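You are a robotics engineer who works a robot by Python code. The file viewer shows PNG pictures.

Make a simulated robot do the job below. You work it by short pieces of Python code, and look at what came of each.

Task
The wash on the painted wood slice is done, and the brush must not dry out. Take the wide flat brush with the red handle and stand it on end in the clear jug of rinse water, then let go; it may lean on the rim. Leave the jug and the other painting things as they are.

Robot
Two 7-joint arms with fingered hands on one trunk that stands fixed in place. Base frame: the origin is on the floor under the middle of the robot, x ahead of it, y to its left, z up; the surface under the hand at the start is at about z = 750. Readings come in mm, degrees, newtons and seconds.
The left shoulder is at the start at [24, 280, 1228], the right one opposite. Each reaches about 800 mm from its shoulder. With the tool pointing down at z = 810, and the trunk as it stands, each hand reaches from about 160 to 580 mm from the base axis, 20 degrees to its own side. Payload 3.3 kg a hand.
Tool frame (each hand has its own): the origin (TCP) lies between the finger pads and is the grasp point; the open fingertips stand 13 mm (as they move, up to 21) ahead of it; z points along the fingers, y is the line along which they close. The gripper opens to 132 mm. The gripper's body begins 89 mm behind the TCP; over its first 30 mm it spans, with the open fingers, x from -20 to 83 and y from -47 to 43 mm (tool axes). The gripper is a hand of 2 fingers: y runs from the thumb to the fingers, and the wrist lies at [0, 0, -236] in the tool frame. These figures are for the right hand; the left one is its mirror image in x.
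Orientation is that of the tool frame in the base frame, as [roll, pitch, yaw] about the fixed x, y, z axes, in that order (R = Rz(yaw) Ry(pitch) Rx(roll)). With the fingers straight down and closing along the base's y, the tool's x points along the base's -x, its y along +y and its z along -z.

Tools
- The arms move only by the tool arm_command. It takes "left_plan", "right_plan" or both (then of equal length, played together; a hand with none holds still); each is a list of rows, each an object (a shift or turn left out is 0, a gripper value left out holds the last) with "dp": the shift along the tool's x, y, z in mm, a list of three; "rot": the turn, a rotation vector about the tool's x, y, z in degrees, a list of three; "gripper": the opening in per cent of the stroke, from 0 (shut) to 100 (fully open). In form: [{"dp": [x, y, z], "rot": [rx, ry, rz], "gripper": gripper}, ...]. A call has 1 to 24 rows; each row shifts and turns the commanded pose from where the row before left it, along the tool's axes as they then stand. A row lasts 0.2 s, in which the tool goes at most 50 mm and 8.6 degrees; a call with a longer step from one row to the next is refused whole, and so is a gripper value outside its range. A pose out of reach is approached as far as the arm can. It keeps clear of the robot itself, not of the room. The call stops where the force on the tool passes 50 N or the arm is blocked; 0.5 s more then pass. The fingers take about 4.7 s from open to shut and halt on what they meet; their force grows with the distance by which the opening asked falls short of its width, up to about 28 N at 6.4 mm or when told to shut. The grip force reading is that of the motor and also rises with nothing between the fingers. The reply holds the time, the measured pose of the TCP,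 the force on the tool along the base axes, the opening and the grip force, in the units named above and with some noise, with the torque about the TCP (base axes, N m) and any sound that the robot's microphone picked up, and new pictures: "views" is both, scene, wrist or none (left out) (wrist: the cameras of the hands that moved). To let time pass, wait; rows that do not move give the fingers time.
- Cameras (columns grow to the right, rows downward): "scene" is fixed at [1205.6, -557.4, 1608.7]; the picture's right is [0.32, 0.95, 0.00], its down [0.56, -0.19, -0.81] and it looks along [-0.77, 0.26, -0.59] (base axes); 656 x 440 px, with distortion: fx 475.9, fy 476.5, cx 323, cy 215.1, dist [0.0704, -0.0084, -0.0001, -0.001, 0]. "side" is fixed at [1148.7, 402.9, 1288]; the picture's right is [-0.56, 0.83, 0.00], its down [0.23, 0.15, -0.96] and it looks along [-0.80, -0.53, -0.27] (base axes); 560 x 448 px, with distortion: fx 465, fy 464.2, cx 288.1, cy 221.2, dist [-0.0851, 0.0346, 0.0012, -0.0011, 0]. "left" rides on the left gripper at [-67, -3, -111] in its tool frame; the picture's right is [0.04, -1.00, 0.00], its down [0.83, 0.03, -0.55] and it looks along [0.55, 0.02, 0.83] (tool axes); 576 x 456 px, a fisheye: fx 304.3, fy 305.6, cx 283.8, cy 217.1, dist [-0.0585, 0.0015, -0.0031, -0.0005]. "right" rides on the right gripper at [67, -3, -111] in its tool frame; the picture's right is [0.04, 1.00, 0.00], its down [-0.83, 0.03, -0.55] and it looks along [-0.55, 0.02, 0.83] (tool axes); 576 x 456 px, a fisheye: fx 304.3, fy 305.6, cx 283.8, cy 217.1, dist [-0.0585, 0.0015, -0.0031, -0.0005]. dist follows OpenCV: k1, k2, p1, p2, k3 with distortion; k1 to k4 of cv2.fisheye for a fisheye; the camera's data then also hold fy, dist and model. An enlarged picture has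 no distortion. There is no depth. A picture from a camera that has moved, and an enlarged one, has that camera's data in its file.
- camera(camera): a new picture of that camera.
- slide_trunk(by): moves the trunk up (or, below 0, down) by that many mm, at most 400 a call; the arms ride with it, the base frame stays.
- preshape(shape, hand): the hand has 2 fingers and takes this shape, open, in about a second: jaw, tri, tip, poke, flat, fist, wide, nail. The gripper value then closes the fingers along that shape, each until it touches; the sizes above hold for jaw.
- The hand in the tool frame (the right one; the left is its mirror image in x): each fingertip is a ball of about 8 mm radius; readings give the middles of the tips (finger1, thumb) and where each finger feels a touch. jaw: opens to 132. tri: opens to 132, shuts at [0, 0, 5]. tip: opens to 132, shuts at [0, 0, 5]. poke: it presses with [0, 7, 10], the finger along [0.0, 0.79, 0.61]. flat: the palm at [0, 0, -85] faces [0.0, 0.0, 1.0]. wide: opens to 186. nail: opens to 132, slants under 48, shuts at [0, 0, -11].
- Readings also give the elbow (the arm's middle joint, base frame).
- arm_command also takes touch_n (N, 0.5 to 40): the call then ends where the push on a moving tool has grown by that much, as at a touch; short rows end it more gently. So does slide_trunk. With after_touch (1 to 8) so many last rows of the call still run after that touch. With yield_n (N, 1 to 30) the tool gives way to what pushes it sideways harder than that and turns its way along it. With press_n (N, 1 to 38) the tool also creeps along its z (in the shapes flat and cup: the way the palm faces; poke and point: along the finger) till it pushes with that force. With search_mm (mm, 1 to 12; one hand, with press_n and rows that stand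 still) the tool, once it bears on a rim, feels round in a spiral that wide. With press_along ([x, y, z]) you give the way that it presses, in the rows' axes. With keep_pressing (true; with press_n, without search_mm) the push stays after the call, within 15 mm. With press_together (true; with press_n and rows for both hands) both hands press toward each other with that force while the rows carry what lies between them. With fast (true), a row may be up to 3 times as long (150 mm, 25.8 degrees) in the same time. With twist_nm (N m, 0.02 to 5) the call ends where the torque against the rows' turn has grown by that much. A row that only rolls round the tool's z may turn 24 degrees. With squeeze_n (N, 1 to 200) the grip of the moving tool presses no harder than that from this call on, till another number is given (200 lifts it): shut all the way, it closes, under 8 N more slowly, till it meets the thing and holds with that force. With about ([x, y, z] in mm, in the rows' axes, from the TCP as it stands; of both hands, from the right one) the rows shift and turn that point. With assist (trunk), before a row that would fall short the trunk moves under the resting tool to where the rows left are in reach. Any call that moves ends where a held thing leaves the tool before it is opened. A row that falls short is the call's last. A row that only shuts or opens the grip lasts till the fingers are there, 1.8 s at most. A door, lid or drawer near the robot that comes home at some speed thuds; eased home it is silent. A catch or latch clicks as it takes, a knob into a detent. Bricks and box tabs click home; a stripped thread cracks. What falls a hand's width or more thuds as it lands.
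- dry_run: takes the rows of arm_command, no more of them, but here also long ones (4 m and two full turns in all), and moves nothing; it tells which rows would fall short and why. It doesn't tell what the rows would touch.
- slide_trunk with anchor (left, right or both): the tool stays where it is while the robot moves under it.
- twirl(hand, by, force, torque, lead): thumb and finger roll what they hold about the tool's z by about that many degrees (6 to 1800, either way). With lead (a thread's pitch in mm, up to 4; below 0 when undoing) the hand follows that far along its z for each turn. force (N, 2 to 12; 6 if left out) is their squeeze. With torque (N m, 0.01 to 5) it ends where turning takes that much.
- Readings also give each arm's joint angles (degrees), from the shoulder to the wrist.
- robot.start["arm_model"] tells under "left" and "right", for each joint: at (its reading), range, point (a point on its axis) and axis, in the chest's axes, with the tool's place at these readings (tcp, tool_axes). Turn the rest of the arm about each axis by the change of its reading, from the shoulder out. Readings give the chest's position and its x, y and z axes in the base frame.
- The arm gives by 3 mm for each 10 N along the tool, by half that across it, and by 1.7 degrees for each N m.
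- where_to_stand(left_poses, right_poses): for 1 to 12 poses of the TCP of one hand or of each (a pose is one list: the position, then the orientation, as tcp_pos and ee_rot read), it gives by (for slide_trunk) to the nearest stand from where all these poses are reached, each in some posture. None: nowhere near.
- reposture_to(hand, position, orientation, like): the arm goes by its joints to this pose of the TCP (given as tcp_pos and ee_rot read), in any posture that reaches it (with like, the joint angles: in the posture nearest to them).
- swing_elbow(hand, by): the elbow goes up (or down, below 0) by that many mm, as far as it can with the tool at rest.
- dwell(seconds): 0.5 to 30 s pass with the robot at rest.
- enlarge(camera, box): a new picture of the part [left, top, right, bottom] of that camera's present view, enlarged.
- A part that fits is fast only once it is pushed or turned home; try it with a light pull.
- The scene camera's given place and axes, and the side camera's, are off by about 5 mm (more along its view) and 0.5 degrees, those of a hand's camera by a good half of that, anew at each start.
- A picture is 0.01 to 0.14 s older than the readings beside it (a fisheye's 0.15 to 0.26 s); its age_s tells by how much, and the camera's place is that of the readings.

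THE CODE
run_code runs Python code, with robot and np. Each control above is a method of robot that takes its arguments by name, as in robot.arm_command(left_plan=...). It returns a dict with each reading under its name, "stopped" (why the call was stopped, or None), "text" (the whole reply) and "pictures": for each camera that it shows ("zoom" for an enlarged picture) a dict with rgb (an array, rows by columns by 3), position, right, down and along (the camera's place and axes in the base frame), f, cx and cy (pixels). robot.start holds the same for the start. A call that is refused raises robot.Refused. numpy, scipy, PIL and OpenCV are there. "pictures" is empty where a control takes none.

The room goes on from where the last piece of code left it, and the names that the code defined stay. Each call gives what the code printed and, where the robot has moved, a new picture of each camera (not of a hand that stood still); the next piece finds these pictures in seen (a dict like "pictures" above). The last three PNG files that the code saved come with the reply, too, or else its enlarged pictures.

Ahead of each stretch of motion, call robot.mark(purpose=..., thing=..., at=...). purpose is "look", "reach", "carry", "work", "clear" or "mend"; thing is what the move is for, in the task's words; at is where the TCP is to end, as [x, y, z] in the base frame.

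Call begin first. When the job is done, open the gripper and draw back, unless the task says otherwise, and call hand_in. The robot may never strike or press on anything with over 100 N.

Request:
begin()

```text
The code runs in /workdir/runs/start0.
clock: 0.0
left_tcp_pos: [453.2, 279.7, 1176.7]
left_ee_rot: [179.8, -0.1, 180.0]
left_contact_force: [-0.2, -0.6, -0.6]
left_wrist_torque: [0.0, 0.02, -0.01]
left_gripper_width: 132.0
left_finger_force: 0.0
left_shape: jaw
left_fingertips: [[-0.1, 74.4, 4.7], [-0.4, -74.4, 5.5]]
left_joint angles: [140.2, 7.5, -144.9, 61.0, -83.1, 62.5, -148.1]
left_elbow: [231.8, 302.2, 1434.9]
right_tcp_pos: [326.0, -430.1, 1149.0]
right_ee_rot: [180.0, 0.0, -180.0]
right_contact_force: [1.2, 0.0, -0.4]
right_wrist_torque: [0.01, -0.02, 0.01]
right_gripper_width: 131.7
right_finger_force: 0.1
right_shape: jaw
right_fingertips: [[0.2, 74.3, 5.5], [0.7, -73.9, 4.9]]
right_joint angles: [-11.3, 142.9, 18.4, 104.2, -71.5, 48.6, 37.7]
right_elbow: [102.8, -451.2, 1454.0]
trunk travel left (down, up): [-509.0, 252.0]
chest position: [8.6, -1.6, 1228.7]
chest axes: [[0.9998, 0.0002, -0.021], [-0.0002, 1.0, 0.0009], [0.021, -0.0009, 0.9998]]
at 0 s; pictures: scene, right, left, side
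```

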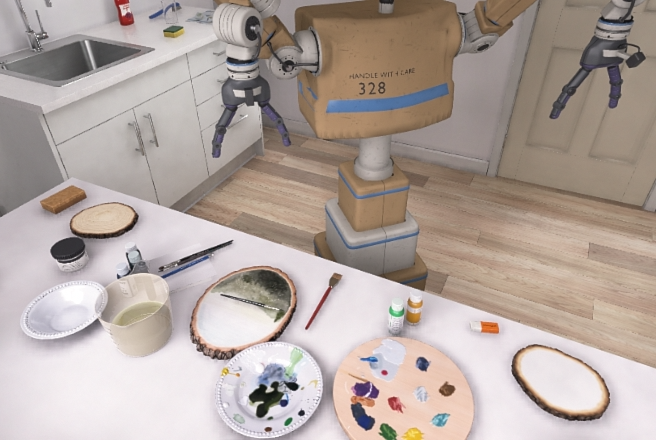

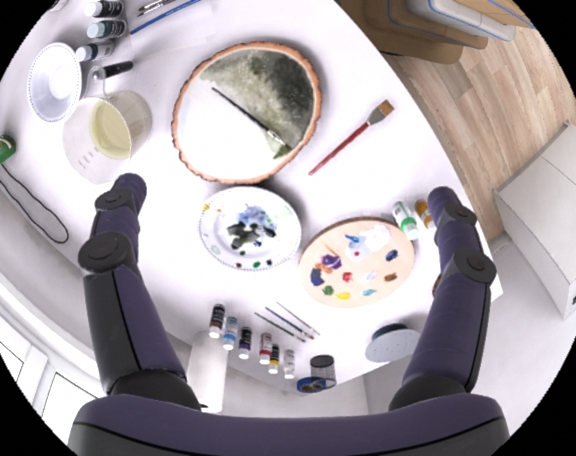

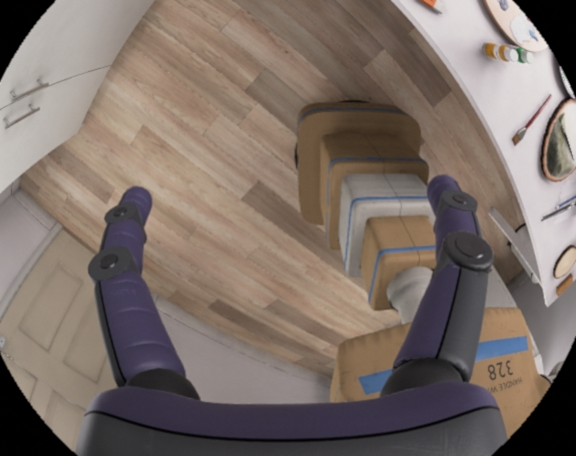

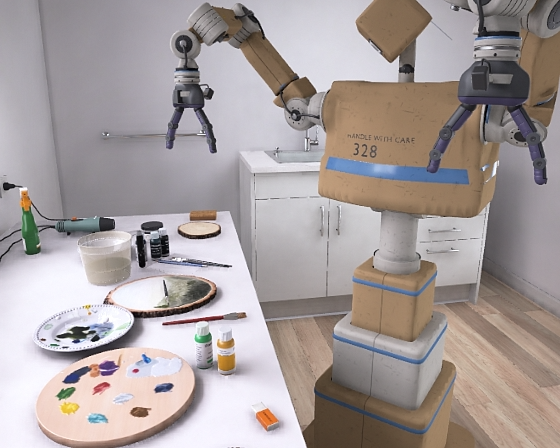

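```python
from PIL import Image
print(robot.start.keys())
for k,v in robot.start['pictures'].items():
    print(k,{a:b for a,b in v.items() if a!='rgb'})
print(robot.start['arm_model'])
Z={}
def zoom(name,cam,box):
    r=robot.enlarge(camera=cam,box=box)
    p=r['pictures']['zoom']; Z[name]=p
    Image.fromarray(np.array(p['rgb'],dtype=np.uint8)).save(name+'.png')
    print(name,np.array(p['rgb']).shape,{a:b for a,b in p.items() if a!='rgb'})
    return p
zoom('b_scene','scene',[280,260,365,340])
zoom('b_side','side',[155,280,255,350])
zoom('b_right','right',[295,85,410,190])
```

```text
dict_keys(['stopped', 'text', 'clock', 'left_tcp_pos', 'left_ee_rot', 'left_contact_force', 'left_wrist_torque', 'left_gripper_width', 'left_finger_force', 'left_shape', 'left_fingertips', 'left_joint angles', 'left_elbow', 'right_tcp_pos', 'right_ee_rot', 'right_contact_force', 'right_wrist_torque', 'right_gripper_width', 'right_finger_force', 'right_shape', 'right_fingertips', 'right_joint angles', 'right_elbow', 'trunk travel left (down, up)', 'chest position', 'chest axes', 'pictures', 'arm_model'])
scene {'position': array([1205.6, -557.4, 1608.7]), 'right': array([0.319 , 0.9478, 0.    ]), 'down': array([ 0.5594, -0.1883, -0.8073]), 'along': array([-0.7651,  0.2575, -0.5902]), 'f': 475.9, 'cx': 323.0, 'cy': 215.1, 'fy': 476.5, 'dist': array([ 0.0704, -0.0084, -0.0001, -0.001 ,  0.    ]), 'model': 'radial', 'age_s': 0.043}
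right {'position': array([ 260.1, -432.2, 1261.7]), 'right': array([-0.0417,  0.9992, -0.    ]), 'down': array([0.8326, 0.0347, 0.5528]), 'along': array([ 0.5523,  0.023 , -0.8333]), 'f': 304.3, 'cx': 283.8, 'cy': 217.1, 'fy': 305.6, 'dist': array([-0.0585,  0.0015, -0.0031, -0.0005]), 'model': 'fisheye', 'age_s': 0.248}
left {'position': array([ 520.9,  277.5, 1287.1]), 'right': array([-0.0415, -0.9992, -0.0032]), 'down': array([-0.8325,  0.0328,  0.553 ]), 'along': array([-0.5525,  0.0256, -0.8332]), 'f': 304.3, 'cx': 283.8, 'cy': 217.1, 'fy': 305.6, 'dist': array([-0.0585,  0.0015, -0.0031, -0.0005]), 'model': 'fisheye', 'age_s': 0.185}
side {'position': array([1148.7,  402.9, 1288. ]), 'right': array([-0.5557,  0.8314,  0.    ]), 'down': array([ 0.2277,  0.1522, -0.9618]), 'along': array([-0.7996, -0.5344, -0.2739]), 'f': 465.0, 'cx': 288.1, 'cy': 221.2, 'fy': 464.2, 'dist': array([-0.0851,  0.0346,  0.0012, -0.0011,  0.    ]), 'model': 'radial', 'age_s': 0.038}
{'left': {'at': [140.2, 7.52, -144.9, 60.99, -83.12, 62.55, -148.07], 'range': [[-66.0, 170.0], [-23.0, 147.0], [-147.0, 147.0], [2.0, 144.0], [-84.0, 84.0], [-115.0, 115.0], [-172.0, 172.0]], 'point': [[15.9, 215.3, 0.7], [15.9, 281.4, 0.6], [71.1, 292.9, 67.3], [219.1, 303.6, 209.9], [403.6, 228.5, 228.3], [437.6, 281.8, 196.4], [438.8, 281.8, 141.4]], 'axis': [[0.0, -1.0, 0.0009], [-0.7704, 0.0006, 0.6376], [-0.6321, -0.1316, -0.7636], [0.3747, 0.8107, -0.4498], [-0.2238, -0.3918, -0.8924], [-0.8484, 0.529, -0.0195], [-0.0226, 0.0006, 0.9997]], 'slides': [False, False, False, False, False, False, False], 'tcp': [442.9, 281.6, -39.9], 'tool_axes': [[-0.9997, 0.0001, -0.0226], [0.0001, 1.0, -0.0006], [0.0226, -0.0006, -0.9997]]}, 'right': {'at': [-11.27, 142.89, 18.36, 104.24, -71.51, 48.62, 37.71], 'range':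 [[-66.0, 170.0], [-23.0, 147.0], [-147.0, 147.0], [2.0, 144.0], [-84.0, 84.0], [-115.0, 115.0], [-172.0, 172.0]], 'point': [[15.8, -213.0, 1.1], [15.8, -279.1, 1.2], [29.2, -331.7, 69.6], [87.9, -447.4, 229.3], [277.1, -384.7, 213.5], [310.7, -426.7, 167.5], [312.0, -426.8, 112.5]], 'axis': [[0.0, -1.0, 0.0009], [-0.9814, 0.0002, 0.1921], [0.1532, -0.6027, 0.7831], [-0.1991, 0.7574, 0.6218], [0.3865, -0.5224, 0.7601], [0.7909, 0.6116, 0.0181], [0.0236, -0.0008, -0.9997]], 'slides': [False, False, False, False, False, False, False], 'tcp': [316.3, -426.9, -68.8], 'tool_axes': [[-0.9997, 0.0, -0.0236], [0.0, 1.0, -0.0008], [0.0236, -0.0008, -0.9997]]}}
b_scene (444, 656, 3) {'position': array([1205.6, -557.4, 1608.7]), 'right': array([0.319 , 0.9478, 0.    ]), 'down': array([ 0.5594, -0.1883, -0.8073]), 'along': array([-0.7651,  0.2575, -0.5902]), 'f': 2660.3, 'cx': 330.6, 'cy': -250.4, 'age_s': 0.043}
b_side (445, 560, 3) {'position': array([1148.7,  402.9, 1288. ]), 'right': array([-0.5557,  0.8314,  0.    ]), 'down': array([ 0.2277,  0.1522, -0.9618]), 'along': array([-0.7996, -0.5344, -0.2739]), 'f': 2566.0, 'cx': 742.8, 'cy': -299.9, 'age_s': 0.038}
b_right (576, 576, 3) {'position': array([ 260.1, -432.2, 1261.7]), 'right': array([-0.0417,  0.9992, -0.    ]), 'down': array([0.8326, 0.0347, 0.5528]), 'along': array([ 0.5523,  0.023 , -0.8333]), 'f': 1280.6, 'cx': -47.3, 'cy': 669.5, 'age_s': 0.248}
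at 0 s; pictures: b_scene.png, b_side.png, b_right.png
```

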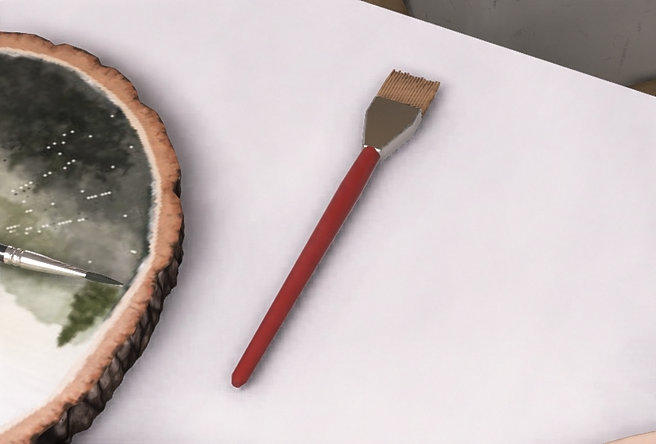

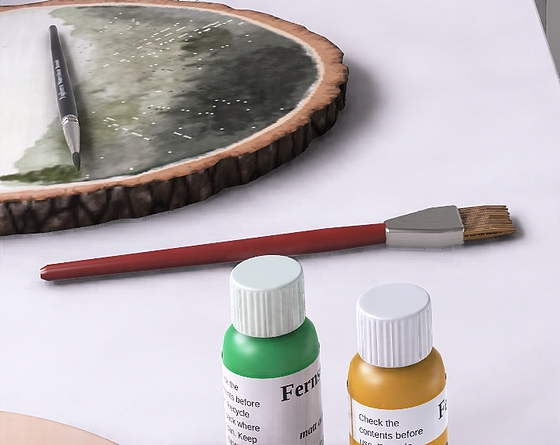

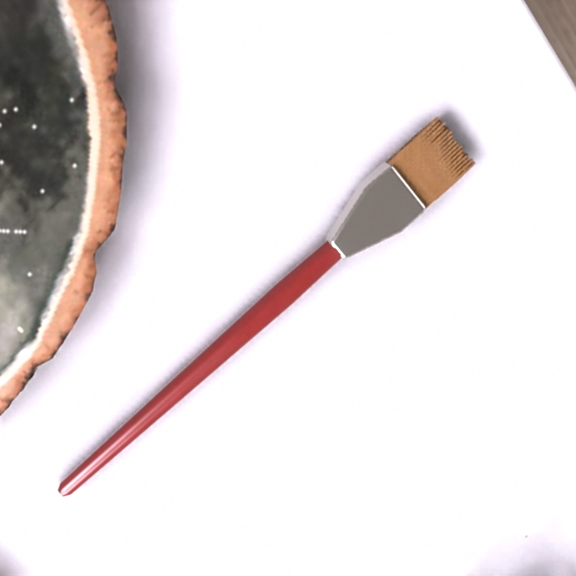

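```python
zoom('j_scene','scene',[75,245,195,370])
zoom('j_side','side',[60,215,170,300])
zoom('j_right','right',[48,52,168,195])
def ray(p,uv):
    d=p['along']+p['right']*(uv[0]-p['cx'])/p['f']+p['down']*(uv[1]-p['cy'])/p['f']
    return np.array(p['position']),d/np.linalg.norm(d)
def tri(obs):
    A=np.zeros((3,3));b=np.zeros(3);rs=[]
    for n,uv in obs:
        o,d=ray(Z[n],uv);M=np.eye(3)-np.outer(d,d);A+=M;b+=M@o;rs.append((o,M))
    x=np.linalg.solve(A,b)
    return x,[np.linalg.norm(M@(x-o)).round(1) for o,M in rs]
def onz(n,uv,z):
    o,d=ray(Z[n],uv);return o+d*(z-o[2])/d[2]
np.set_printoptions(precision=2,suppress=True)
for nm,o in dict(end=[('b_scene',(236,384)),('b_side',(41,273)),('b_right',(61,492))],neck=[('b_scene',(372,151)),('b_side',(386,233)),('b_right',(336,249))],tip=[('b_scene',(416,78)),('b_side',(511,219)),('b_right',(457,139))]).items():
    print(nm,tri(o),[onz(n,uv,756) for n,uv in o])
```

```text
j_scene (444, 656, 3) {'position': array([1205.6, -557.4, 1608.7]), 'right': array([0.319 , 0.9478, 0.    ]), 'down': array([ 0.5594, -0.1883, -0.8073]), 'along': array([-0.7651,  0.2575, -0.5902]), 'f': 1709.9, 'cx': 991.8, 'cy': -105.4, 'age_s': 0.043}
j_side (445, 560, 3) {'position': array([1148.7,  402.9, 1288. ]), 'right': array([-0.5557,  0.8314,  0.    ]), 'down': array([ 0.2277,  0.1522, -0.9618]), 'along': array([-0.7996, -0.5344, -0.2739]), 'f': 2286.9, 'cx': 1143.4, 'cy': 40.9, 'age_s': 0.038}
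j_right (576, 576, 3) {'position': array([ 260.1, -432.2, 1261.7]), 'right': array([-0.0417,  0.9992, -0.    ]), 'down': array([0.8326, 0.0347, 0.5528]), 'along': array([ 0.5523,  0.023 , -0.8333]), 'f': 646.2, 'cx': 837.4, 'cy': 604.6, 'age_s': 0.248}
end (array([ 506.07, -371.93,  760.9 ]), [np.float64(8.8), np.float64(6.9), np.float64(7.5)]) [array([ 505.06, -362.51,  756.  ]), array([ 498.96, -389.49,  756.  ]), array([ 500.95, -375.13,  756.  ])]
neck (array([ 398.51, -275.59,  761.48]), [np.float64(8.9), np.float64(7.1), np.float64(7.4)]) [array([ 396.35, -265.38,  756.  ]), array([ 390.49, -291.69,  756.  ]), array([ 392.86, -277.38,  756.  ])]
tip (array([ 357.53, -239.61,  760.33]), [np.float64(8.9), np.float64(7.3), np.float64(7.5)]) [array([ 357.91, -230.24,  756.  ]), array([ 349.84, -254.41,  756.  ]), array([ 351.01, -240.78,  756.  ])]
at 0 s; pictures: j_scene.png, j_side.png, j_right.png
```

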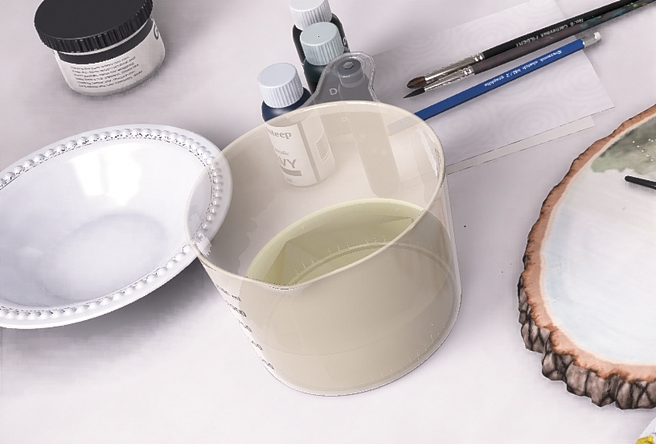

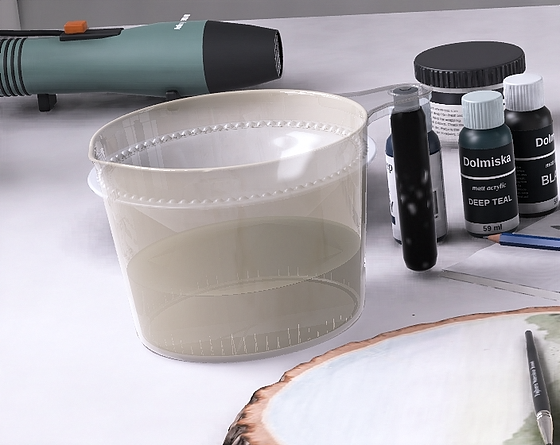

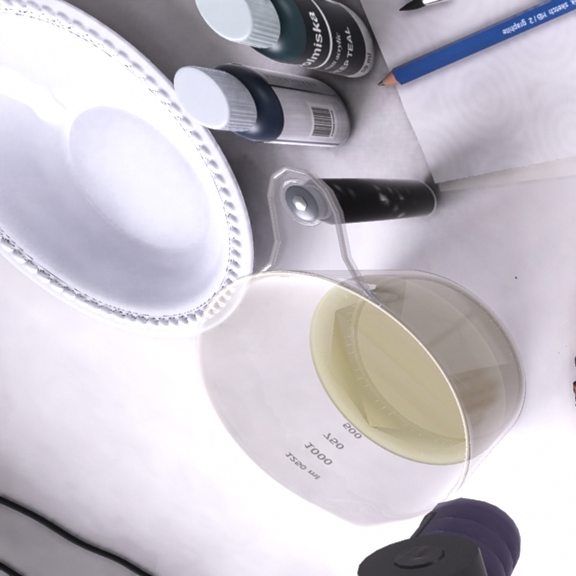

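```python
from scipy.optimize import least_squares
from scipy.spatial.transform import Rotation as Rot
rim={'j_scene':[(197,180),(188,225),(210,265),(340,270),(400,238),(435,200),(443,160),(420,122),(380,103),(330,103),(270,120),(220,150)],
'j_side':[(110,124),(170,101),(250,90),(320,94),(364,110),(340,140),(270,160),(190,169)],
'j_right':[(280,272),(330,277),(380,300),(430,350),(462,410),(468,470),(440,510),(230,425),(202,360),(215,300)]}
def cfit(P):
    P=np.array(P)[:,:2]
    r=least_squares(lambda x:np.linalg.norm(P-x[:2],axis=1)-x[2],[*P.mean(0),60]);return r.x,np.std(r.fun).round(1)
for z in (850,860,870,880):
    print(z,[(n,cfit([onz(n,uv,z) for uv in v])) for n,v in rim.items()])
base={'j_scene':[(270,372),(300,390),(340,396),(390,384),(435,352),(461,305)],'j_side':[(140,338),(180,358),(250,360),(320,342),(360,315)],'j_right':[(420,272),(470,292),(505,330),(525,380),(515,420)]}
print([(n,cfit([onz(n,uv,751) for uv in v])) for n,v in base.items()])
wat={'j_side':[(128,272),(160,244),(240,220),(320,219),(360,240),(320,272),(240,292),(160,292)],'j_right':[(345,283),(315,310),(312,360),(340,415),(390,452),(440,465)]}
for z in (780,790,800):
    print(z,[(n,cfit([onz(n,uv,z) for uv in v])) for n,v in wat.items()])
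print(tri([('j_scene',(350,67)),('j_side',(405,93)),('j_right',(302,202))]))
print(tri([('j_scene',(291,289)),('j_side',(92,158)),('j_right',(345,520))]))
zoom('all_scene','scene',[0,170,420,440]);zoom('all_side','side',[0,170,300,420])
```

```text
850 [('j_scene', (array([ 376.16, -712.61,   75.15]), np.float64(0.8))), ('j_side', (array([ 345.19, -812.11,   78.81]), np.float64(1.4))), ('j_right', (array([ 396.75, -742.32,   78.53]), np.float64(1.2)))]
860 [('j_scene', (array([ 387.09, -710.57,   74.16]), np.float64(0.8))), ('j_side', (array([ 363.53, -784.37,   77.02]), np.float64(1.4))), ('j_right', (array([ 393.43, -734.79,   76.63]), np.float64(1.2)))]
870 [('j_scene', (array([ 398.02, -708.52,   73.17]), np.float64(0.8))), ('j_side', (array([ 381.88, -756.63,   75.22]), np.float64(1.3))), ('j_right', (array([ 390.11, -727.25,   74.72]), np.float64(1.2)))]
880 [('j_scene', (array([ 408.95, -706.48,   72.18]), np.float64(0.8))), ('j_side', (array([ 400.22, -728.89,   73.42]), np.float64(1.3))), ('j_right', (array([ 386.79, -719.72,   72.81]), np.float64(1.1)))]
[('j_scene', (array([ 396.41, -707.44,   61.24]), np.float64(0.4))), ('j_side', (array([ 385.39, -750.23,   62.4 ]), np.float64(0.9))), ('j_right', (array([ 392.04, -730.69,   63.46]), np.float64(0.5)))]
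780 [('j_side', (array([ 365.72, -779.89,   64.95]), np.float64(1.7))), ('j_right', (array([ 395.63, -738.59,   65.62]), np.float64(0.4)))]
790 [('j_side', (array([ 381.14, -756.61,   63.68]), np.float64(1.6))), ('j_right', (array([ 392.82, -732.23,   64.26]), np.float64(0.4)))]
800 [('j_side', (array([ 396.55, -733.33,   62.4 ]), np.float64(1.6))), ('j_right', (array([ 390.01, -725.87,   62.9 ]), np.float64(0.4)))]
(array([ 291.69, -696.76,  875.84]), [np.float64(12.2), np.float64(9.3), np.float64(10.7)])
(array([ 471.2 , -737.84,  875.84]), [np.float64(16.3), np.float64(9.3), np.float64(13.6)])
all_scene (444, 656, 3) {'position': array([1205.6, -557.4, 1608.7]), 'right': array([0.32, 0.95, 0.  ]), 'down': array([ 0.56, -0.19, -0.81]), 'along': array([-0.77,  0.26, -0.59]), 'f': 761.6, 'cx': 501.1, 'cy': 88.0, 'age_s': 0.043}
all_side (445, 560, 3) {'position': array([1148.7,  402.9, 1288. ]), 'right': array([-0.56,  0.83,  0.  ]), 'down': array([ 0.23,  0.15, -0.96]), 'along': array([-0.8 , -0.53, -0.27]), 'f': 798.4, 'cx': 516.2, 'cy': 91.0, 'age_s': 0.038}
at 0 s; pictures: all_scene.png, all_side.png
```

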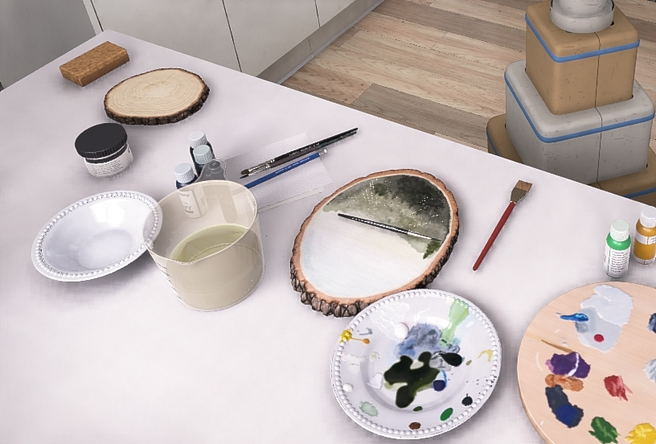

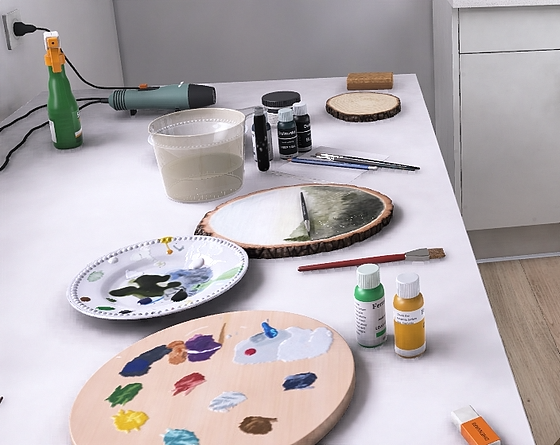

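```python
from scipy.spatial.transform import Slerp
def RM(e): return Rot.from_euler('xyz',e,degrees=True)
def pose(r): return np.array(r['right_tcp_pos'],float),RM(r['right_ee_rot'])
def ori(az,pitch):
    # az: heading of the fingers once pitched up; pitch 0 = straight down, 90 = level
    a=np.array([np.cos(np.radians(az)),np.sin(np.radians(az)),0]);t=np.radians(pitch);k=np.array([0,0,1.])
    z=a*np.sin(t)-k*np.cos(t);x=-a*np.cos(t)-k*np.sin(t)
    return Rot.from_matrix(np.c_[x,np.cross(z,x),z])
def rows_from(p0,R0,path,grip=None):
    rows=[]
    for i,(p,R) in enumerate(path):
        row={'dp':R0.inv().apply(p-p0).tolist(),'rot':np.degrees((R0.inv()*R).as_rotvec()).tolist()}
        if grip is not None: row['gripper']=float(grip[i] if np.ndim(grip) else grip)
        rows.append(row);p0,R0=p,R
    return rows
def line(p0,R0,p1,R1,n,ease=True):
    s=np.arange(1,n+1)/n
    if ease: s=0.5*s+0.5*(3*s**2-2*s**3)
    sl=Slerp([0,1],Rot.concatenate([R0,R1]))
    return [(p0+(np.array(p1)-p0)*t,sl(min(t,1))) for t in s]
def pl(p,R): return [float(v) for v in [*p,*R.as_euler('xyz',degrees=True)]]
p0,R0=pose(robot.start)
Rg=ori(-41.8,0);pg=np.array([461.5,-339.7,748])
print(pl(pg,Rg))
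for az in (-42,-55,-70):
    a=np.array([np.cos(np.radians(az)),np.sin(np.radians(az)),0])
    pr=np.array([391,-728,895])-68*a;Rr=ori(az,72)
    path=[(pg+[0,0,80],Rg),(pg,Rg),(pg+[0,0,80],Rg),(pr+35*a+[0,0,150],Rr),(pr,Rr),(pr-80*a+[0,0,80],Rr)]
    print(az,robot.dry_run(right_plan=rows_from(p0,R0,path))['text'])
    print(robot.where_to_stand(right_poses=[pl(*q) for q in path])['text'])
```

```text
[461.5, -339.7, 748.0, 180.0, 0.0, 138.20000000000002]
-42 right hand would fall short: row 1, 2, 3, 4, 6 (row 1: joint 1, 2 at its end (1 is at the shoulder); short by 75.0 mm and 8.0 degrees; another posture of the arm reaches the last pose; with assist the robot looks for a place from which the rows are in reach)
right fingertips at the last pose, as now bent (base frame): [[333.0, -575.0, 975.0], [234.0, -685.0, 975.0]]
by: -100.0
-55 right hand would fall short: row 1, 2, 3, 4, 5 (row 1: joint 1, 2 at its end (1 is at the shoulder); short by 75.0 mm and 8.0 degrees; another posture of the arm reaches the last pose; with assist the robot looks for a place from which the rows are in reach)
right fingertips at the last pose, as now bent (base frame): [[369.0, -566.0, 975.0], [247.0, -651.0, 975.0]]
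by: 0.0
-70 right hand would fall short: row 1, 2, 3, 4, 5, 6 (row 1: joint 1, 2 at its end (1 is at the shoulder); short by 75.0 mm and 8.0 degrees; another posture of the arm reaches the last pose; with assist the robot looks for a place from which the rows are in reach)
right fingertips at the last pose, as now bent (base frame): [[411.0, -566.0, 975.0], [272.0, -617.0, 975.0]]
by: -100.0
at 0 s; pictures: scene, side
```

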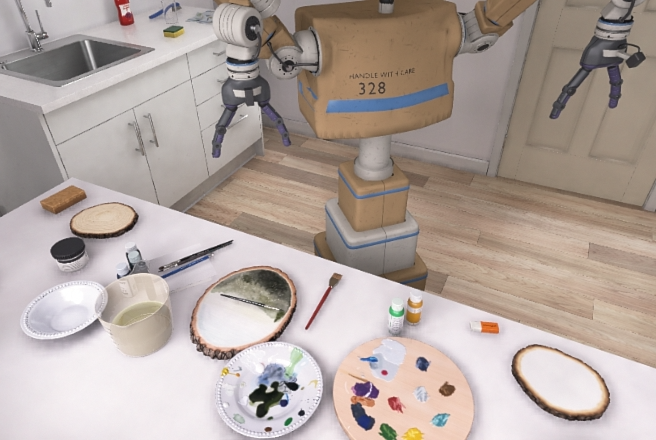

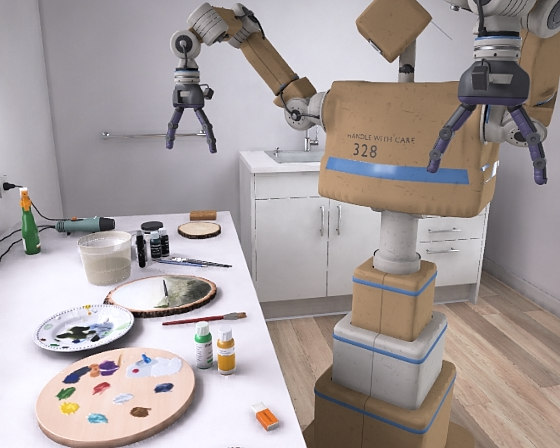

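```python
M=robot.start['arm_model']['right']
q0=np.array(M['at']);lim=np.array(M['range']);PT=np.array(M['point']);AX=np.array(M['axis']);AX/=np.linalg.norm(AX,axis=1)[:,None]
CP=np.array(robot.start['chest position']);CA=np.array(robot.start['chest axes']).T
def fk(q,dz=0):
    R=np.eye(3);t=np.zeros(3);pts=[]
    for i in range(7):
        pts.append(CP+[0,0,dz]+CA@(R@PT[i]+t))
        Ri=Rot.from_rotvec(AX[i]*np.radians(q[i]-q0[i])).as_matrix()
        t=t+R@(PT[i]-Ri@PT[i]);R=R@Ri
    return CP+[0,0,dz]+CA@(R@np.array(M['tcp'])+t),Rot.from_matrix(CA@R@np.array(M['tool_axes']).T),pts
print(fk(q0)[0],fk(q0)[1].as_euler('xyz',degrees=True),fk(q0)[2][3],fk(q0)[2][5])
def ik(p,R,qi,dz=0,w=0.002):
    def f(q):
        a,b,_=fk(q,dz);return np.r_[a-p,np.degrees((b*R.inv()).as_rotvec())*4,w*(q-qi)]
    r=least_squares(f,np.clip(qi,lim[:,0]+.1,lim[:,1]-.1),bounds=(lim[:,0],lim[:,1]),max_nfev=40)
    return r.x,np.linalg.norm(r.fun[:6])
rng=np.random.default_rng(0)
def sols(p,R,dz,n=14):
    out=[]
    for i in range(n):
        q,e=ik(p,R,rng.uniform(lim[:,0]*.7+lim[:,1]*.3,lim[:,0]*.3+lim[:,1]*.7),dz)
        if e<1: out.append((np.min(np.minimum(q-lim[:,0],lim[:,1]-q)).round(),q.round(),fk(q,dz)[2][3].round()))
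    return sorted(out,key=lambda x:-x[0])
az=-55;a=np.array([np.cos(np.radians(az)),np.sin(np.radians(az)),0]);pr=np.array([391,-728,895])-68*a;Rr=ori(az,72)
for dz in (0,-120):
    for nm,p,R in (('hover',pg+[0,0,80],Rg),('grasp',pg,Rg),('rel',pr,Rr)):
        print(dz,nm)
        for s in sols(p,R,dz)[::3]: print('  ',*s)
```

```text
[ 323.48 -428.37 1152.89] [ 179.99    0.15 -179.99] [ 101.39 -449.19 1455.71] [ 322.84 -428.39 1389.26]
0 hover
   7.0 [ 81.  32. -95.  61. -77.  -2.  71.] [ 281. -412. 1181.]
   5.0 [ 80.  32. -91.  60. -79.  -5.  69.] [ 280. -412. 1176.]
   4.0 [ 90. -15. 117.  67.  65.  10. 168.] [ 312. -228. 1212.]
   0.0 [ 74.  32. -79.  57. -84. -13.  65.] [ 277. -410. 1160.]
0 grasp
   22.0 [ 33.   6.  12.  61. -31. -93. -31.] [ 200. -315.  998.]
   17.0 [ 71.  25. -97.  45. -67.  -2.  62.] [ 282. -380. 1134.]
   14.0 [ 44.  16.  -2.  42. -70. -77.  12.] [ 237. -358. 1043.]
   8.0 [ 61.  24. -60.  36. -76. -28.  43.] [ 271. -376. 1103.]
0 rel
   42.0 [-17.  30.   8. 102.  42. -39. -64.] [ -26. -428.  982.]
   30.0 [-19.  48. -11. 101.  54. -47. -48.] [ -16. -492. 1031.]
   18.0 [  5.  72. -62.  99.  66. -63. -22.] [  47. -549. 1115.]
   17.0 [ 12.  73. -72.  99.  67. -64. -18.] [  55. -551. 1123.]
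   17.0 [ 21.  74. -83.  99.  67. -66. -15.] [  64. -553. 1131.]
-120 hover
   6.0 [108. -17. 119.  77.  71.  21. 163.] [ 301. -218. 1181.]
   0.0 [ 102.   34. -105.   72.  -84.   11.   79.] [ 277. -423. 1149.]
   0.0 [ 102.   34. -105.   72.  -84.   11.   79.] [ 277. -423. 1149.]
   0.0 [ 102.   34. -105.   72.  -84.   11.   79.] [ 277. -423. 1149.]
-120 grasp
   7.0 [ 98. -16. 121.  73.  63.  15. 163.] [ 311. -224. 1131.]
   0.0 [ 84.  34. -90.  64. -84.  -4.  72.] [ 280. -419. 1077.]
   0.0 [ 84.  34. -90.  64. -84.  -4.  72.] [ 280. -419. 1077.]
-120 rel
   24.0 [-36.  73.   2. 120.  58. -70. -40.] [  -4. -559. 1023.]
   23.0 [-12.  30.  20. 121.  43. -60. -83.] [  -4. -435.  862.]
   23.0 [-10.  27.  22. 121.  42. -59. -86.] [   2. -423.  855.]
   22.0 [ 14.  97. -62. 122.  39. -75.   3.] [  35. -573. 1124.]
   22.0 [ 12.  98. -60. 122.  38. -75.   4.] [  36. -572. 1126.]
at 0 s; pictures: none, as the robot has not moved
```

```python
for h,qi in ((50,[78,30,-95,55,-74,-2,68]),(60,[70,30,-75,52,-82,-15,58]),(80,[81,32,-95,61,-77,-2,71])):
    qh,e=ik(pg+[0,0,h],Rg,np.array(qi,float));print(h,qh,e)
    for t in np.linspace(0,1,11):
        q=q0+(qh-q0)*t;p,R,pts=fk(q);print('  ',round(t,1),p.round(),R.apply([0,0,1]),pts[3].round())
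# continuity along the carry
q=qh
for p,R in line(pg+[0,0,80],Rg,pr+35*a+[0,0,150],Rr,10)+line(pr+35*a+[0,0,150],Rr,pr,Rr,3):
    q,e=ik(p,R,q,w=0.02);print(p.round(),q.round(),round(e,1))
for dz in (-150,-250,-320):
    q=q0
    for p,R in line(p0+[0,0,dz],R0,pg,Rg,4)+line(pg,Rg,pr+35*a+[0,0,150],Rr,4)+[(pr,Rr)]:
        q,e=ik(p,R,q,dz,w=0.02);print(dz,p.round(),q.round(),round(e,1))
```

```text
50 [ 77.27  30.37 -95.35  56.23 -73.2   -3.07  67.79] 6.680957421959756e-06
   0.0 [ 323. -428. 1153.] [ 0.  0. -1.] [ 101. -449. 1456.]
   0.1 [ 323. -495. 1141.] [ 0.14  0.09 -0.99] [  64. -496. 1423.]
   0.2 [ 314. -545. 1104.] [ 0.23  0.17 -0.96] [  39. -533. 1377.]
   0.3 [ 308. -569. 1044.] [ 0.27  0.24 -0.93] [  29. -558. 1321.]
   0.4 [ 309. -564.  974.] [ 0.27  0.32 -0.91] [  37. -571. 1264.]
   0.5 [ 320. -533.  906.] [ 0.23  0.39 -0.89] [  62. -570. 1212.]
   0.6 [ 337. -485.  850.] [ 0.15  0.43 -0.89] [ 100. -557. 1170.]
   0.7 [ 358. -431.  809.] [ 0.06  0.42 -0.9 ] [ 147. -532. 1143.]
   0.8 [ 383. -385.  786.] [-0.02  0.35 -0.94] [ 197. -496. 1134.]
   0.9 [ 416. -354.  781.] [-0.05  0.21 -0.98] [ 244. -453. 1141.]
   1.0 [ 462. -340.  798.] [-0.  0. -1.] [ 282. -403. 1164.]
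60 [ 70.72  30.27 -74.87  52.65 -82.74 -16.51  60.82] 1.058431134381486e-05
   0.0 [ 323. -428. 1153.] [ 0.  0. -1.] [ 101. -449. 1456.]
   0.1 [ 329. -495. 1146.] [ 0.15  0.07 -0.99] [  67. -495. 1424.]
   0.2 [ 324. -550. 1114.] [ 0.25  0.12 -0.96] [  42. -532. 1378.]
   0.3 [ 319. -582. 1060.] [ 0.3   0.17 -0.94] [  33. -557. 1324.]
   0.4 [ 320. -587.  994.] [ 0.3   0.23 -0.93] [  39. -570. 1267.]
   0.5 [ 330. -564.  926.] [ 0.27  0.28 -0.92] [  61. -570. 1214.]
   0.6 [ 348. -521.  867.] [ 0.2   0.33 -0.92] [  97. -558. 1170.]
   0.7 [ 370. -468.  824.] [ 0.11  0.34 -0.94] [ 142. -533. 1140.]
   0.8 [ 395. -415.  799.] [ 0.03  0.29 -0.96] [ 190. -498. 1126.]
   0.9 [ 425. -371.  794.] [-0.02  0.17 -0.98] [ 237. -454. 1128.]
   1.0 [ 462. -340.  808.] [-0.  0. -1.] [ 276. -404. 1144.]
80 [ 81.04  32.26 -95.17  61.03 -76.75  -2.32  70.7 ] 7.025975815431747e-07
   0.0 [ 323. -428. 1153.] [ 0.  0. -1.] [ 101. -449. 1456.]
   0.1 [ 320. -494. 1143.] [ 0.13  0.09 -0.99] [  63. -495. 1424.]
   0.2 [ 310. -542. 1106.] [ 0.22  0.16 -0.96] [  37. -532. 1379.]
   0.3 [ 304. -564. 1049.] [ 0.26  0.24 -0.93] [  27. -557. 1324.]
   0.4 [ 306. -557.  983.] [ 0.26  0.32 -0.91] [  35. -570. 1268.]
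   0.5 [ 319. -526.  920.] [ 0.22  0.39 -0.89] [  60. -571. 1217.]
   0.6 [ 338. -478.  867.] [ 0.14  0.44 -0.89] [  99. -559. 1177.]
   0.7 [ 360. -425.  831.] [ 0.05  0.43 -0.9 ] [ 147. -535. 1152.]
   0.8 [ 386. -381.  811.] [-0.02  0.36 -0.93] [ 197. -502. 1146.]
   0.9 [ 418. -352.  809.] [-0.05  0.21 -0.98] [ 244. -460. 1156.]
   1.0 [ 462. -340.  828.] [-0. -0. -1.] [ 281. -412. 1182.]
[ 456. -363.  842.] [ 82.  38. -95.  71. -78.  -8.  76.] 0.0
[ 448. -395.  861.] [ 84.  44. -94.  82. -80. -15.  81.] 0.0
[ 438. -433.  884.] [ 86.  51. -95.  93. -82. -22.  87.] 0.0
[ 428. -476.  910.] [ 90.  57. -98. 102. -84. -29.  92.] 0.0
[ 417. -520.  936.] [  97.   63. -106.  109.  -84.  -37.   95.] 0.0
[ 406. -565.  963.] [ 102.   69. -112.  114.  -84.  -46.   96.] 0.0
[ 395. -608.  989.] [ 104.   77. -113.  117.  -82.  -56.   92.] 0.0
[ 386. -646. 1012.] [ 104.   85. -113.  117.  -71.  -64.   78.] 0.0
[ 378. -678. 1031.] [  98.   96. -111.  118.  -40.  -69.   47.] 0.1
[ 372. -701. 1045.] [  86.  100. -108.  117.   -6.  -69.   22.] 0.1
[ 366. -692. 1001.] [  74.   94. -115.  115.   28.  -70.    6.] 0.0
[ 358. -681.  939.] [  66.   83. -126.  107.   56.  -71.   -2.] 0.0
[ 352. -672.  895.] [  60.   74. -131.   99.   63.  -72.    1.] 0.0
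-150 [ 354. -412.  948.] [-22. 141.  23. 105. -65.  41.  54.] 0.0
-150 [ 394. -385.  874.] [-39. 143.  29. 101. -57.  32.  73.] 0.0
-150 [ 434. -358.  799.] [-58. 147.  37.  91. -55.  25.  87.] 0.0
-150 [ 462. -340.  748.] [-66. 147.  39.  87. -49.  20.  96.] 18.7
-150 [ 443. -413.  808.] [-54. 143.  34.  99. -58.   8.  99.] 0.0
-150 [ 417. -520.  896.] [-33. 133.  25. 116. -68. -12. 101.] 0.0
-150 [ 390. -628.  985.] [-10. 123.   8. 122. -74. -33.  95.] 0.0
-150 [ 372. -701. 1045.] [ 11. 122. -15. 119. -59. -46.  79.] 0.0
-150 [ 352. -672.  895.] [ -8. 108. -22. 124. -44. -74.  79.] 0.0
-250 [ 354. -412.  868.] [-21. 143.  23. 103. -67.  44.  52.] 0.0
-250 [ 394. -385.  824.] [-34. 145.  29.  98. -62.  39.  70.] 0.0
-250 [ 434. -358.  779.] [-50. 147.  42.  88. -67.  33.  81.] 0.0
-250 [ 462. -340.  748.] [-66. 147.  63.  76. -81.  22.  82.] 2.3
-250 [ 443. -413.  808.] [-51. 138.  57.  93. -84.  12.  89.] 0.0
-250 [ 417. -520.  896.] [-25. 132.  38. 109. -84.  -0.  91.] 0.0
-250 [ 390. -628.  985.] [ -2. 125.  20. 113. -84. -19.  83.] 0.0
-250 [ 372. -701. 1045.] [ 14. 116.  10. 109. -80. -36.  68.] 0.0
-250 [ 352. -672.  895.] [ 11. 107. -10. 128. -83. -58.  93.] 0.0
-320 [ 354. -412.  813.] [-20. 144.  23. 101. -69.  46.  50.] 0.0
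-320 [ 394. -385.  788.] [-31. 147.  30.  94. -67.  44.  66.] 0.0
-320 [ 434. -358.  764.] [-49. 147.  53.  80. -84.  34.  71.] 0.2
-320 [ 462. -340.  748.] [-56. 147.  60.  77. -84.  28.  81.] 12.3
-320 [ 443. -413.  808.] [-39. 145.  48.  87. -84.  25.  83.] 0.0
-320 [ 417. -520.  896.] [-17. 140.  34.  99. -84.  11.  83.] 0.0
-320 [ 390. -628.  985.] [  0. 132.  23. 102. -84. -10.  74.] 0.0
-320 [ 372. -701. 1045.] [ 12. 125.  15.  98. -78. -26.  62.] 0.0
-320 [ 352. -672.  895.] [ 15. 115.  -3. 127. -83. -45.  89.] 0.0
at 0 s; pictures: none, as the robot has not moved
```

```python
print('bottles',onz('b_side',(267,270),845),onz('b_side',(394,298),845))
for h in (115,130):
  qh,e=ik(pg+[0,0,h],Rg,np.array([90,34,-105,67,-78,5,76.]));print(h,qh,e)
  for t in np.linspace(0.3,1,8):
    q=q0+(qh-q0)*t;p,R,pts=fk(q);print('  ',round(t,1),(p+R.apply([0,82,13])).round(),(p+R.apply([0,-82,13])).round())
```

```text
bottles [ 561.69 -192.08  845.  ] [ 551.81 -141.46  845.  ]
115 [  89.54   33.46 -103.94   67.46  -75.88    4.47   76.52] 4.063602469494846e-06
   0.3 [ 354. -494. 1068.] [ 246. -602. 1007.]
   0.4 [ 366. -491. 1010.] [ 244. -576.  940.]
   0.5 [ 384. -460.  951.] [ 254. -531.  883.]
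   0.6 [ 406. -409.  902.] [ 271. -480.  842.]
   0.7 [ 428. -354.  866.] [ 293. -434.  817.]
   0.8 [ 449. -307.  844.] [ 321. -403.  809.]
   0.9 [ 476. -281.  836.] [ 357. -392.  818.]
   1.0 [ 516. -279.  850.] [ 407. -401.  850.]
130 [  91.34   33.92 -103.41   68.66  -77.76    5.04   77.06] 7.509130234061608e-06
   0.3 [ 352. -493. 1071.] [ 245. -600. 1010.]
   0.4 [ 365. -489. 1014.] [ 243. -574.  944.]
   0.5 [ 384. -457.  958.] [ 254. -529.  889.]
   0.6 [ 407. -407.  911.] [ 272. -478.  849.]
   0.7 [ 429. -351.  877.] [ 295. -432.  827.]
   0.8 [ 450. -306.  856.] [ 323. -402.  820.]
   0.9 [ 477. -280.  850.] [ 359. -392.  831.]
   1.0 [ 516. -279.  865.] [ 407. -401.  865.]
at 0 s; pictures: none, as the robot has not moved
```

```python
ph=pg+[0,0,130]
robot.mark(purpose='reach',thing='wide flat brush with the red handle',at=[461.5,-339.7,754])
r=robot.reposture_to(hand='right',position=ph.tolist(),orientation=pl(ph,Rg)[3:],like=qh.tolist())
print(r['text'])
r=robot.preshape(shape='nail',hand='right');print(r['text'])
zoom('h1','right',[170,50,400,280])
```

```text
clock: 4.4
left_tcp_pos: [455.4, 280.5, 1176.7]
left_ee_rot: [179.8, -0.2, 180.0]
left_contact_force: [0.3, -0.5, 0.1]
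left_wrist_torque: [0.01, -0.02, 0.0]
left_gripper_width: 132.0
left_finger_force: 0.1
left_shape: jaw
left_fingertips: [[-0.1, 74.4, 4.7], [-0.4, -74.4, 5.5]]
left_joint angles: [140.0, 7.7, -144.2, 60.9, -83.9, 61.9, -148.5]
left_elbow: [234.8, 304.7, 1435.5]
right_tcp_pos: [463.1, -338.9, 876.8]
right_ee_rot: [179.8, -0.2, 138.2]
right_contact_force: [-1.1, 0.1, 0.9]
right_wrist_torque: [-0.01, 0.01, -0.02]
right_gripper_width: 131.8
right_finger_force: 0.1
right_shape: jaw
right_fingertips: [[0.2, 74.3, 5.5], [0.7, -73.9, 4.9]]
right_joint angles: [94.6, 34.3, -109.6, 71.8, -73.8, 8.2, 80.0]
right_elbow: [281.9, -423.3, 1234.9]
trunk travel left (down, up): [-509.0, 252.0]
chest position: [8.4, 0.3, 1228.8]
chest axes: [[0.9998, 0.0, -0.0218], [0.0, 1.0, 0.0007], [0.0218, -0.0007, 0.9998]]
clock: 5.3
left_tcp_pos: [455.4, 280.6, 1176.8]
left_ee_rot: [179.8, -0.2, 180.0]
left_contact_force: [0.8, -0.2, -0.2]
left_wrist_torque: [0.05, 0.01, 0.03]
left_gripper_width: 132.0
left_finger_force: 0.0
left_shape: jaw
left_fingertips: [[-0.1, 74.4, 4.7], [-0.4, -74.4, 5.5]]
left_joint angles: [140.0, 7.7, -144.2, 60.9, -83.9, 61.9, -148.5]
left_elbow: [234.8, 304.7, 1435.5]
right_tcp_pos: [463.3, -339.3, 876.4]
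right_ee_rot: [179.8, -0.2, 138.2]
right_contact_force: [0.1, 0.1, 0.5]
right_wrist_torque: [0.02, 0.0, 0.03]
right_gripper_width: 131.8
right_finger_force: 0.0
right_shape: nail
right_fingertips: [[0.2, 74.3, 5.5], [0.7, -73.9, 4.9]]
right_joint angles: [94.5, 34.3, -109.6, 71.7, -73.7, 8.2, 79.9]
right_elbow: [281.9, -423.3, 1234.9]
trunk travel left (down, up): [-509.0, 252.0]
chest position: [8.4, 0.4, 1228.8]
chest axes: [[0.9998, 0.0, -0.0218], [0.0, 1.0, 0.0007], [0.0218, -0.0007, 0.9998]]
h1 (576, 576, 3) {'position': array([ 412.2, -298.9,  987.9]), 'right': array([0.64, 0.77, 0.  ]), 'down': array([ 0.64, -0.53,  0.55]), 'along': array([ 0.43, -0.35, -0.83]), 'f': 622.1, 'cx': 284.4, 'cy': 427.3, 'age_s': 0.23}
at 5 s; pictures: scene, right, side, h1.png
```

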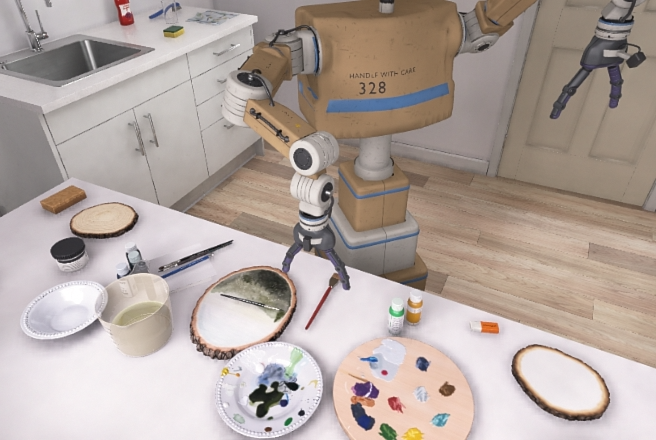

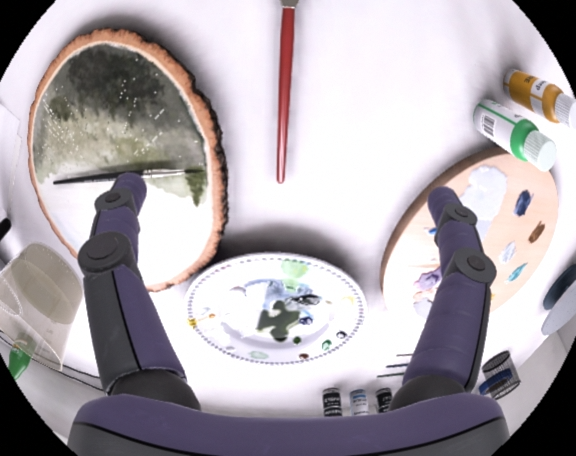

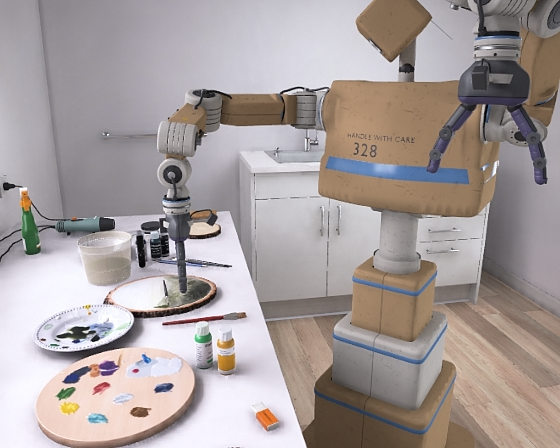

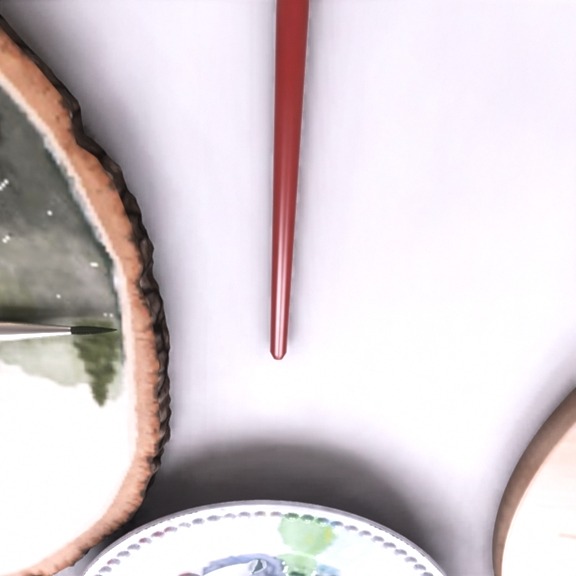

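```python
print(tri([('h1',(278,359)),('b_right',(61,492))]))
pc,Rc=pose(r)
im=np.array(Z['h1']['rgb']).astype(int)
for v in (5,60,120,180,240,300,345):
    m=np.where((im[v,240:340,0]-im[v,240:340,1])>45)[0]+240
    A=onz('h1',(m.min()-.5,v),755);B=onz('h1',(m.max()+.5,v),755)
    print(v,(A+B)/2,np.linalg.norm(A-B).round(1),Rg.inv().apply((A+B)/2-pg))
print(onz('h1',(278,359),755))
import cv2
def proj(p,X):
    X=np.atleast_2d(X)-p['position'];c=np.c_[X@p['right'],X@p['down'],X@p['along']]
    K=np.array([[p['f'],0,p['cx']],[0,p.get('fy',p['f']),p['cy']],[0,0,1.]])
    if p.get('model')=='fisheye': return cv2.fisheye.projectPoints(c[None],np.zeros(3),np.zeros(3),K,np.array(p['dist']))[0][0]
    return cv2.projectPoints(c,np.zeros(3),np.zeros(3),K,np.array(p.get('dist',np.zeros(5))))[0][:,0]
T=pc+Rc.apply(r['right_fingertips'])
print(proj(seen['right'],T))
print(proj(zoom('t1','right',[100,160,160,220]),T[1]),proj(zoom('t2','right',[415,175,475,235]),T[0]))
print(proj(zoom('t3','scene',[270,245,370,310]),T))
```

```text
(array([ 501.76, -375.31,  756.54]), [np.float64(1.0), np.float64(1.0)])
5 [ 412.12 -294.24  755.  ] 9.9 [67.11  0.97 -7.  ]
60 [ 423.02 -304.12  755.  ] 9.4 [52.4   0.87 -7.  ]
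120 [ 436.15 -315.7   755.  ] 9.1 [34.89  0.99 -7.  ]
180 [ 450.38 -328.72  755.  ] 8.9 [15.61  0.77 -7.  ]
240 [ 466.24 -342.98  755.  ] 8.2 [-5.72  0.72 -7.  ]
300 [ 483.88 -358.84  755.  ] 7.5 [-29.44   0.65  -7.  ]
345 [ 498.57 -371.83  755.  ] 6.6 [-49.05   0.75  -7.  ]
[ 503.4  -376.12  755.  ]
[[435.59 201.25]
 [131.77 190.25]]
t1 (576, 576, 3) {'position': array([ 412.2, -298.9,  987.9]), 'right': array([0.64, 0.77, 0.  ]), 'down': array([ 0.64, -0.53,  0.55]), 'along': array([ 0.43, -0.35, -0.83]), 'f': 2002.8, 'cx': 1448.5, 'cy': 500.8, 'age_s': 0.23}
t2 (576, 576, 3) {'position': array([ 412.2, -298.9,  987.9]), 'right': array([0.64, 0.77, 0.  ]), 'down': array([ 0.64, -0.53,  0.55]), 'along': array([ 0.43, -0.35, -0.83]), 'f': 1971.6, 'cx': -919.3, 'cy': 382.7, 'age_s': 0.23}
[[331.53 304.37]] [[175.57 268.85]]
t3 (444, 656, 3) {'position': array([1205.6, -557.4, 1608.7]), 'right': array([0.32, 0.95, 0.  ]), 'down': array([ 0.56, -0.19, -0.81]), 'along': array([-0.77,  0.26, -0.59]), 'f': 3127.1, 'cx': 347.4, 'cy': -186.6, 'age_s': 0.025}
[[463.08 285.11]
 [ 65.37 164.02]]
at 5 s; pictures: t1.png, t2.png, t3.png
```

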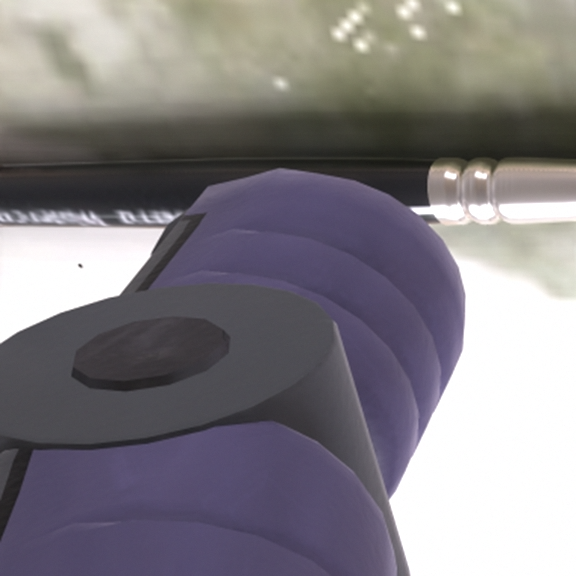

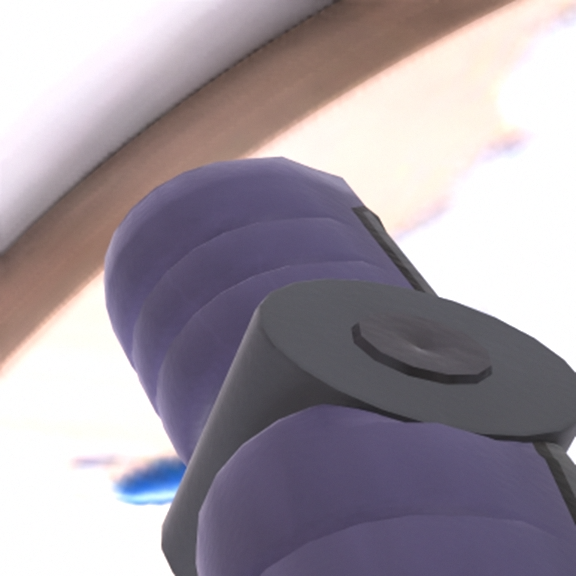

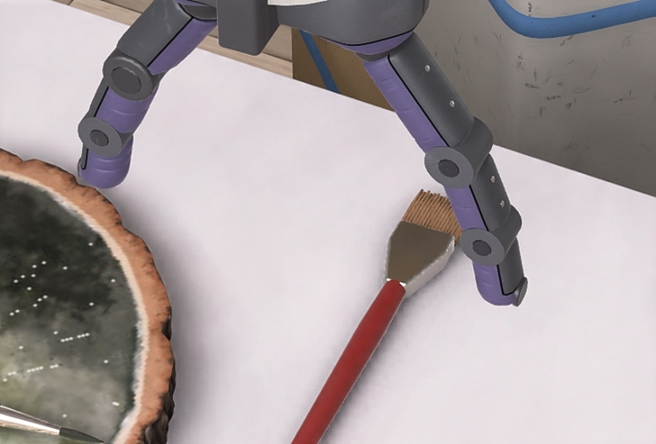

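```python
def show(r):
    print('stopped',r['stopped'])
    print('\n'.join(l for l in r['text'].split('\n') if not l.startswith(('left','chest','trunk'))))
pg2=pg+Rg.apply([2,-1.0,0])
pc,Rc=pose(r)
tgt=np.r_[pg2[:2],778]
r=robot.arm_command(right_plan=rows_from(pc,Rc,line(pc,Rc,tgt,Rg,20),15));show(r);print(tgt)
p=zoom('h2','right',[190,60,390,260])
pc,Rc=pose(r);print(proj(p,pc+Rc.apply(r['right_fingertips'])))
_=zoom('s2','side',[145,270,245,345])
```

```text
stopped None
clock: 10.4
right_tcp_pos: [457.6, -339.7, 778.9]
right_ee_rot: [-179.8, 0.0, 138.2]
right_contact_force: [-1.1, 0.2, 0.0]
right_wrist_torque: [-0.02, -0.02, 0.01]
right_gripper_width: 18.9
right_finger_force: 0.1
right_shape: nail
right_fingertips: [[-0.4, 18.1, -10.8], [0.1, -17.7, -11.4]]
right_joint angles: [83.2, 29.6, -115.1, 62.4, -61.1, 6.6, 77.9]
right_elbow: [284.1, -403.7, 1180.8]
right joints allow a turn about the tool's z of: [110.0, -270.0]
[ 459.34 -339.11  778.  ]
h2 (576, 576, 3) {'position': array([ 407.1, -296.5,  890.3]), 'right': array([ 0.64,  0.77, -0.  ]), 'down': array([ 0.64, -0.53,  0.55]), 'along': array([ 0.42, -0.35, -0.83]), 'f': 741.4, 'cx': 267.9, 'cy': 459.4, 'age_s': 0.237}
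[[373.1  463.57]
 [152.9  455.53]]
s2 (445, 560, 3) {'position': array([1148.7,  402.9, 1288. ]), 'right': array([-0.56,  0.83,  0.  ]), 'down': array([ 0.23,  0.15, -0.96]), 'along': array([-0.8 , -0.53, -0.27]), 'f': 2561.7, 'cx': 797.6, 'cy': -257.8, 'age_s': 0.027}
at 10 s; pictures: scene, right, side, h2.png, s2.png
```

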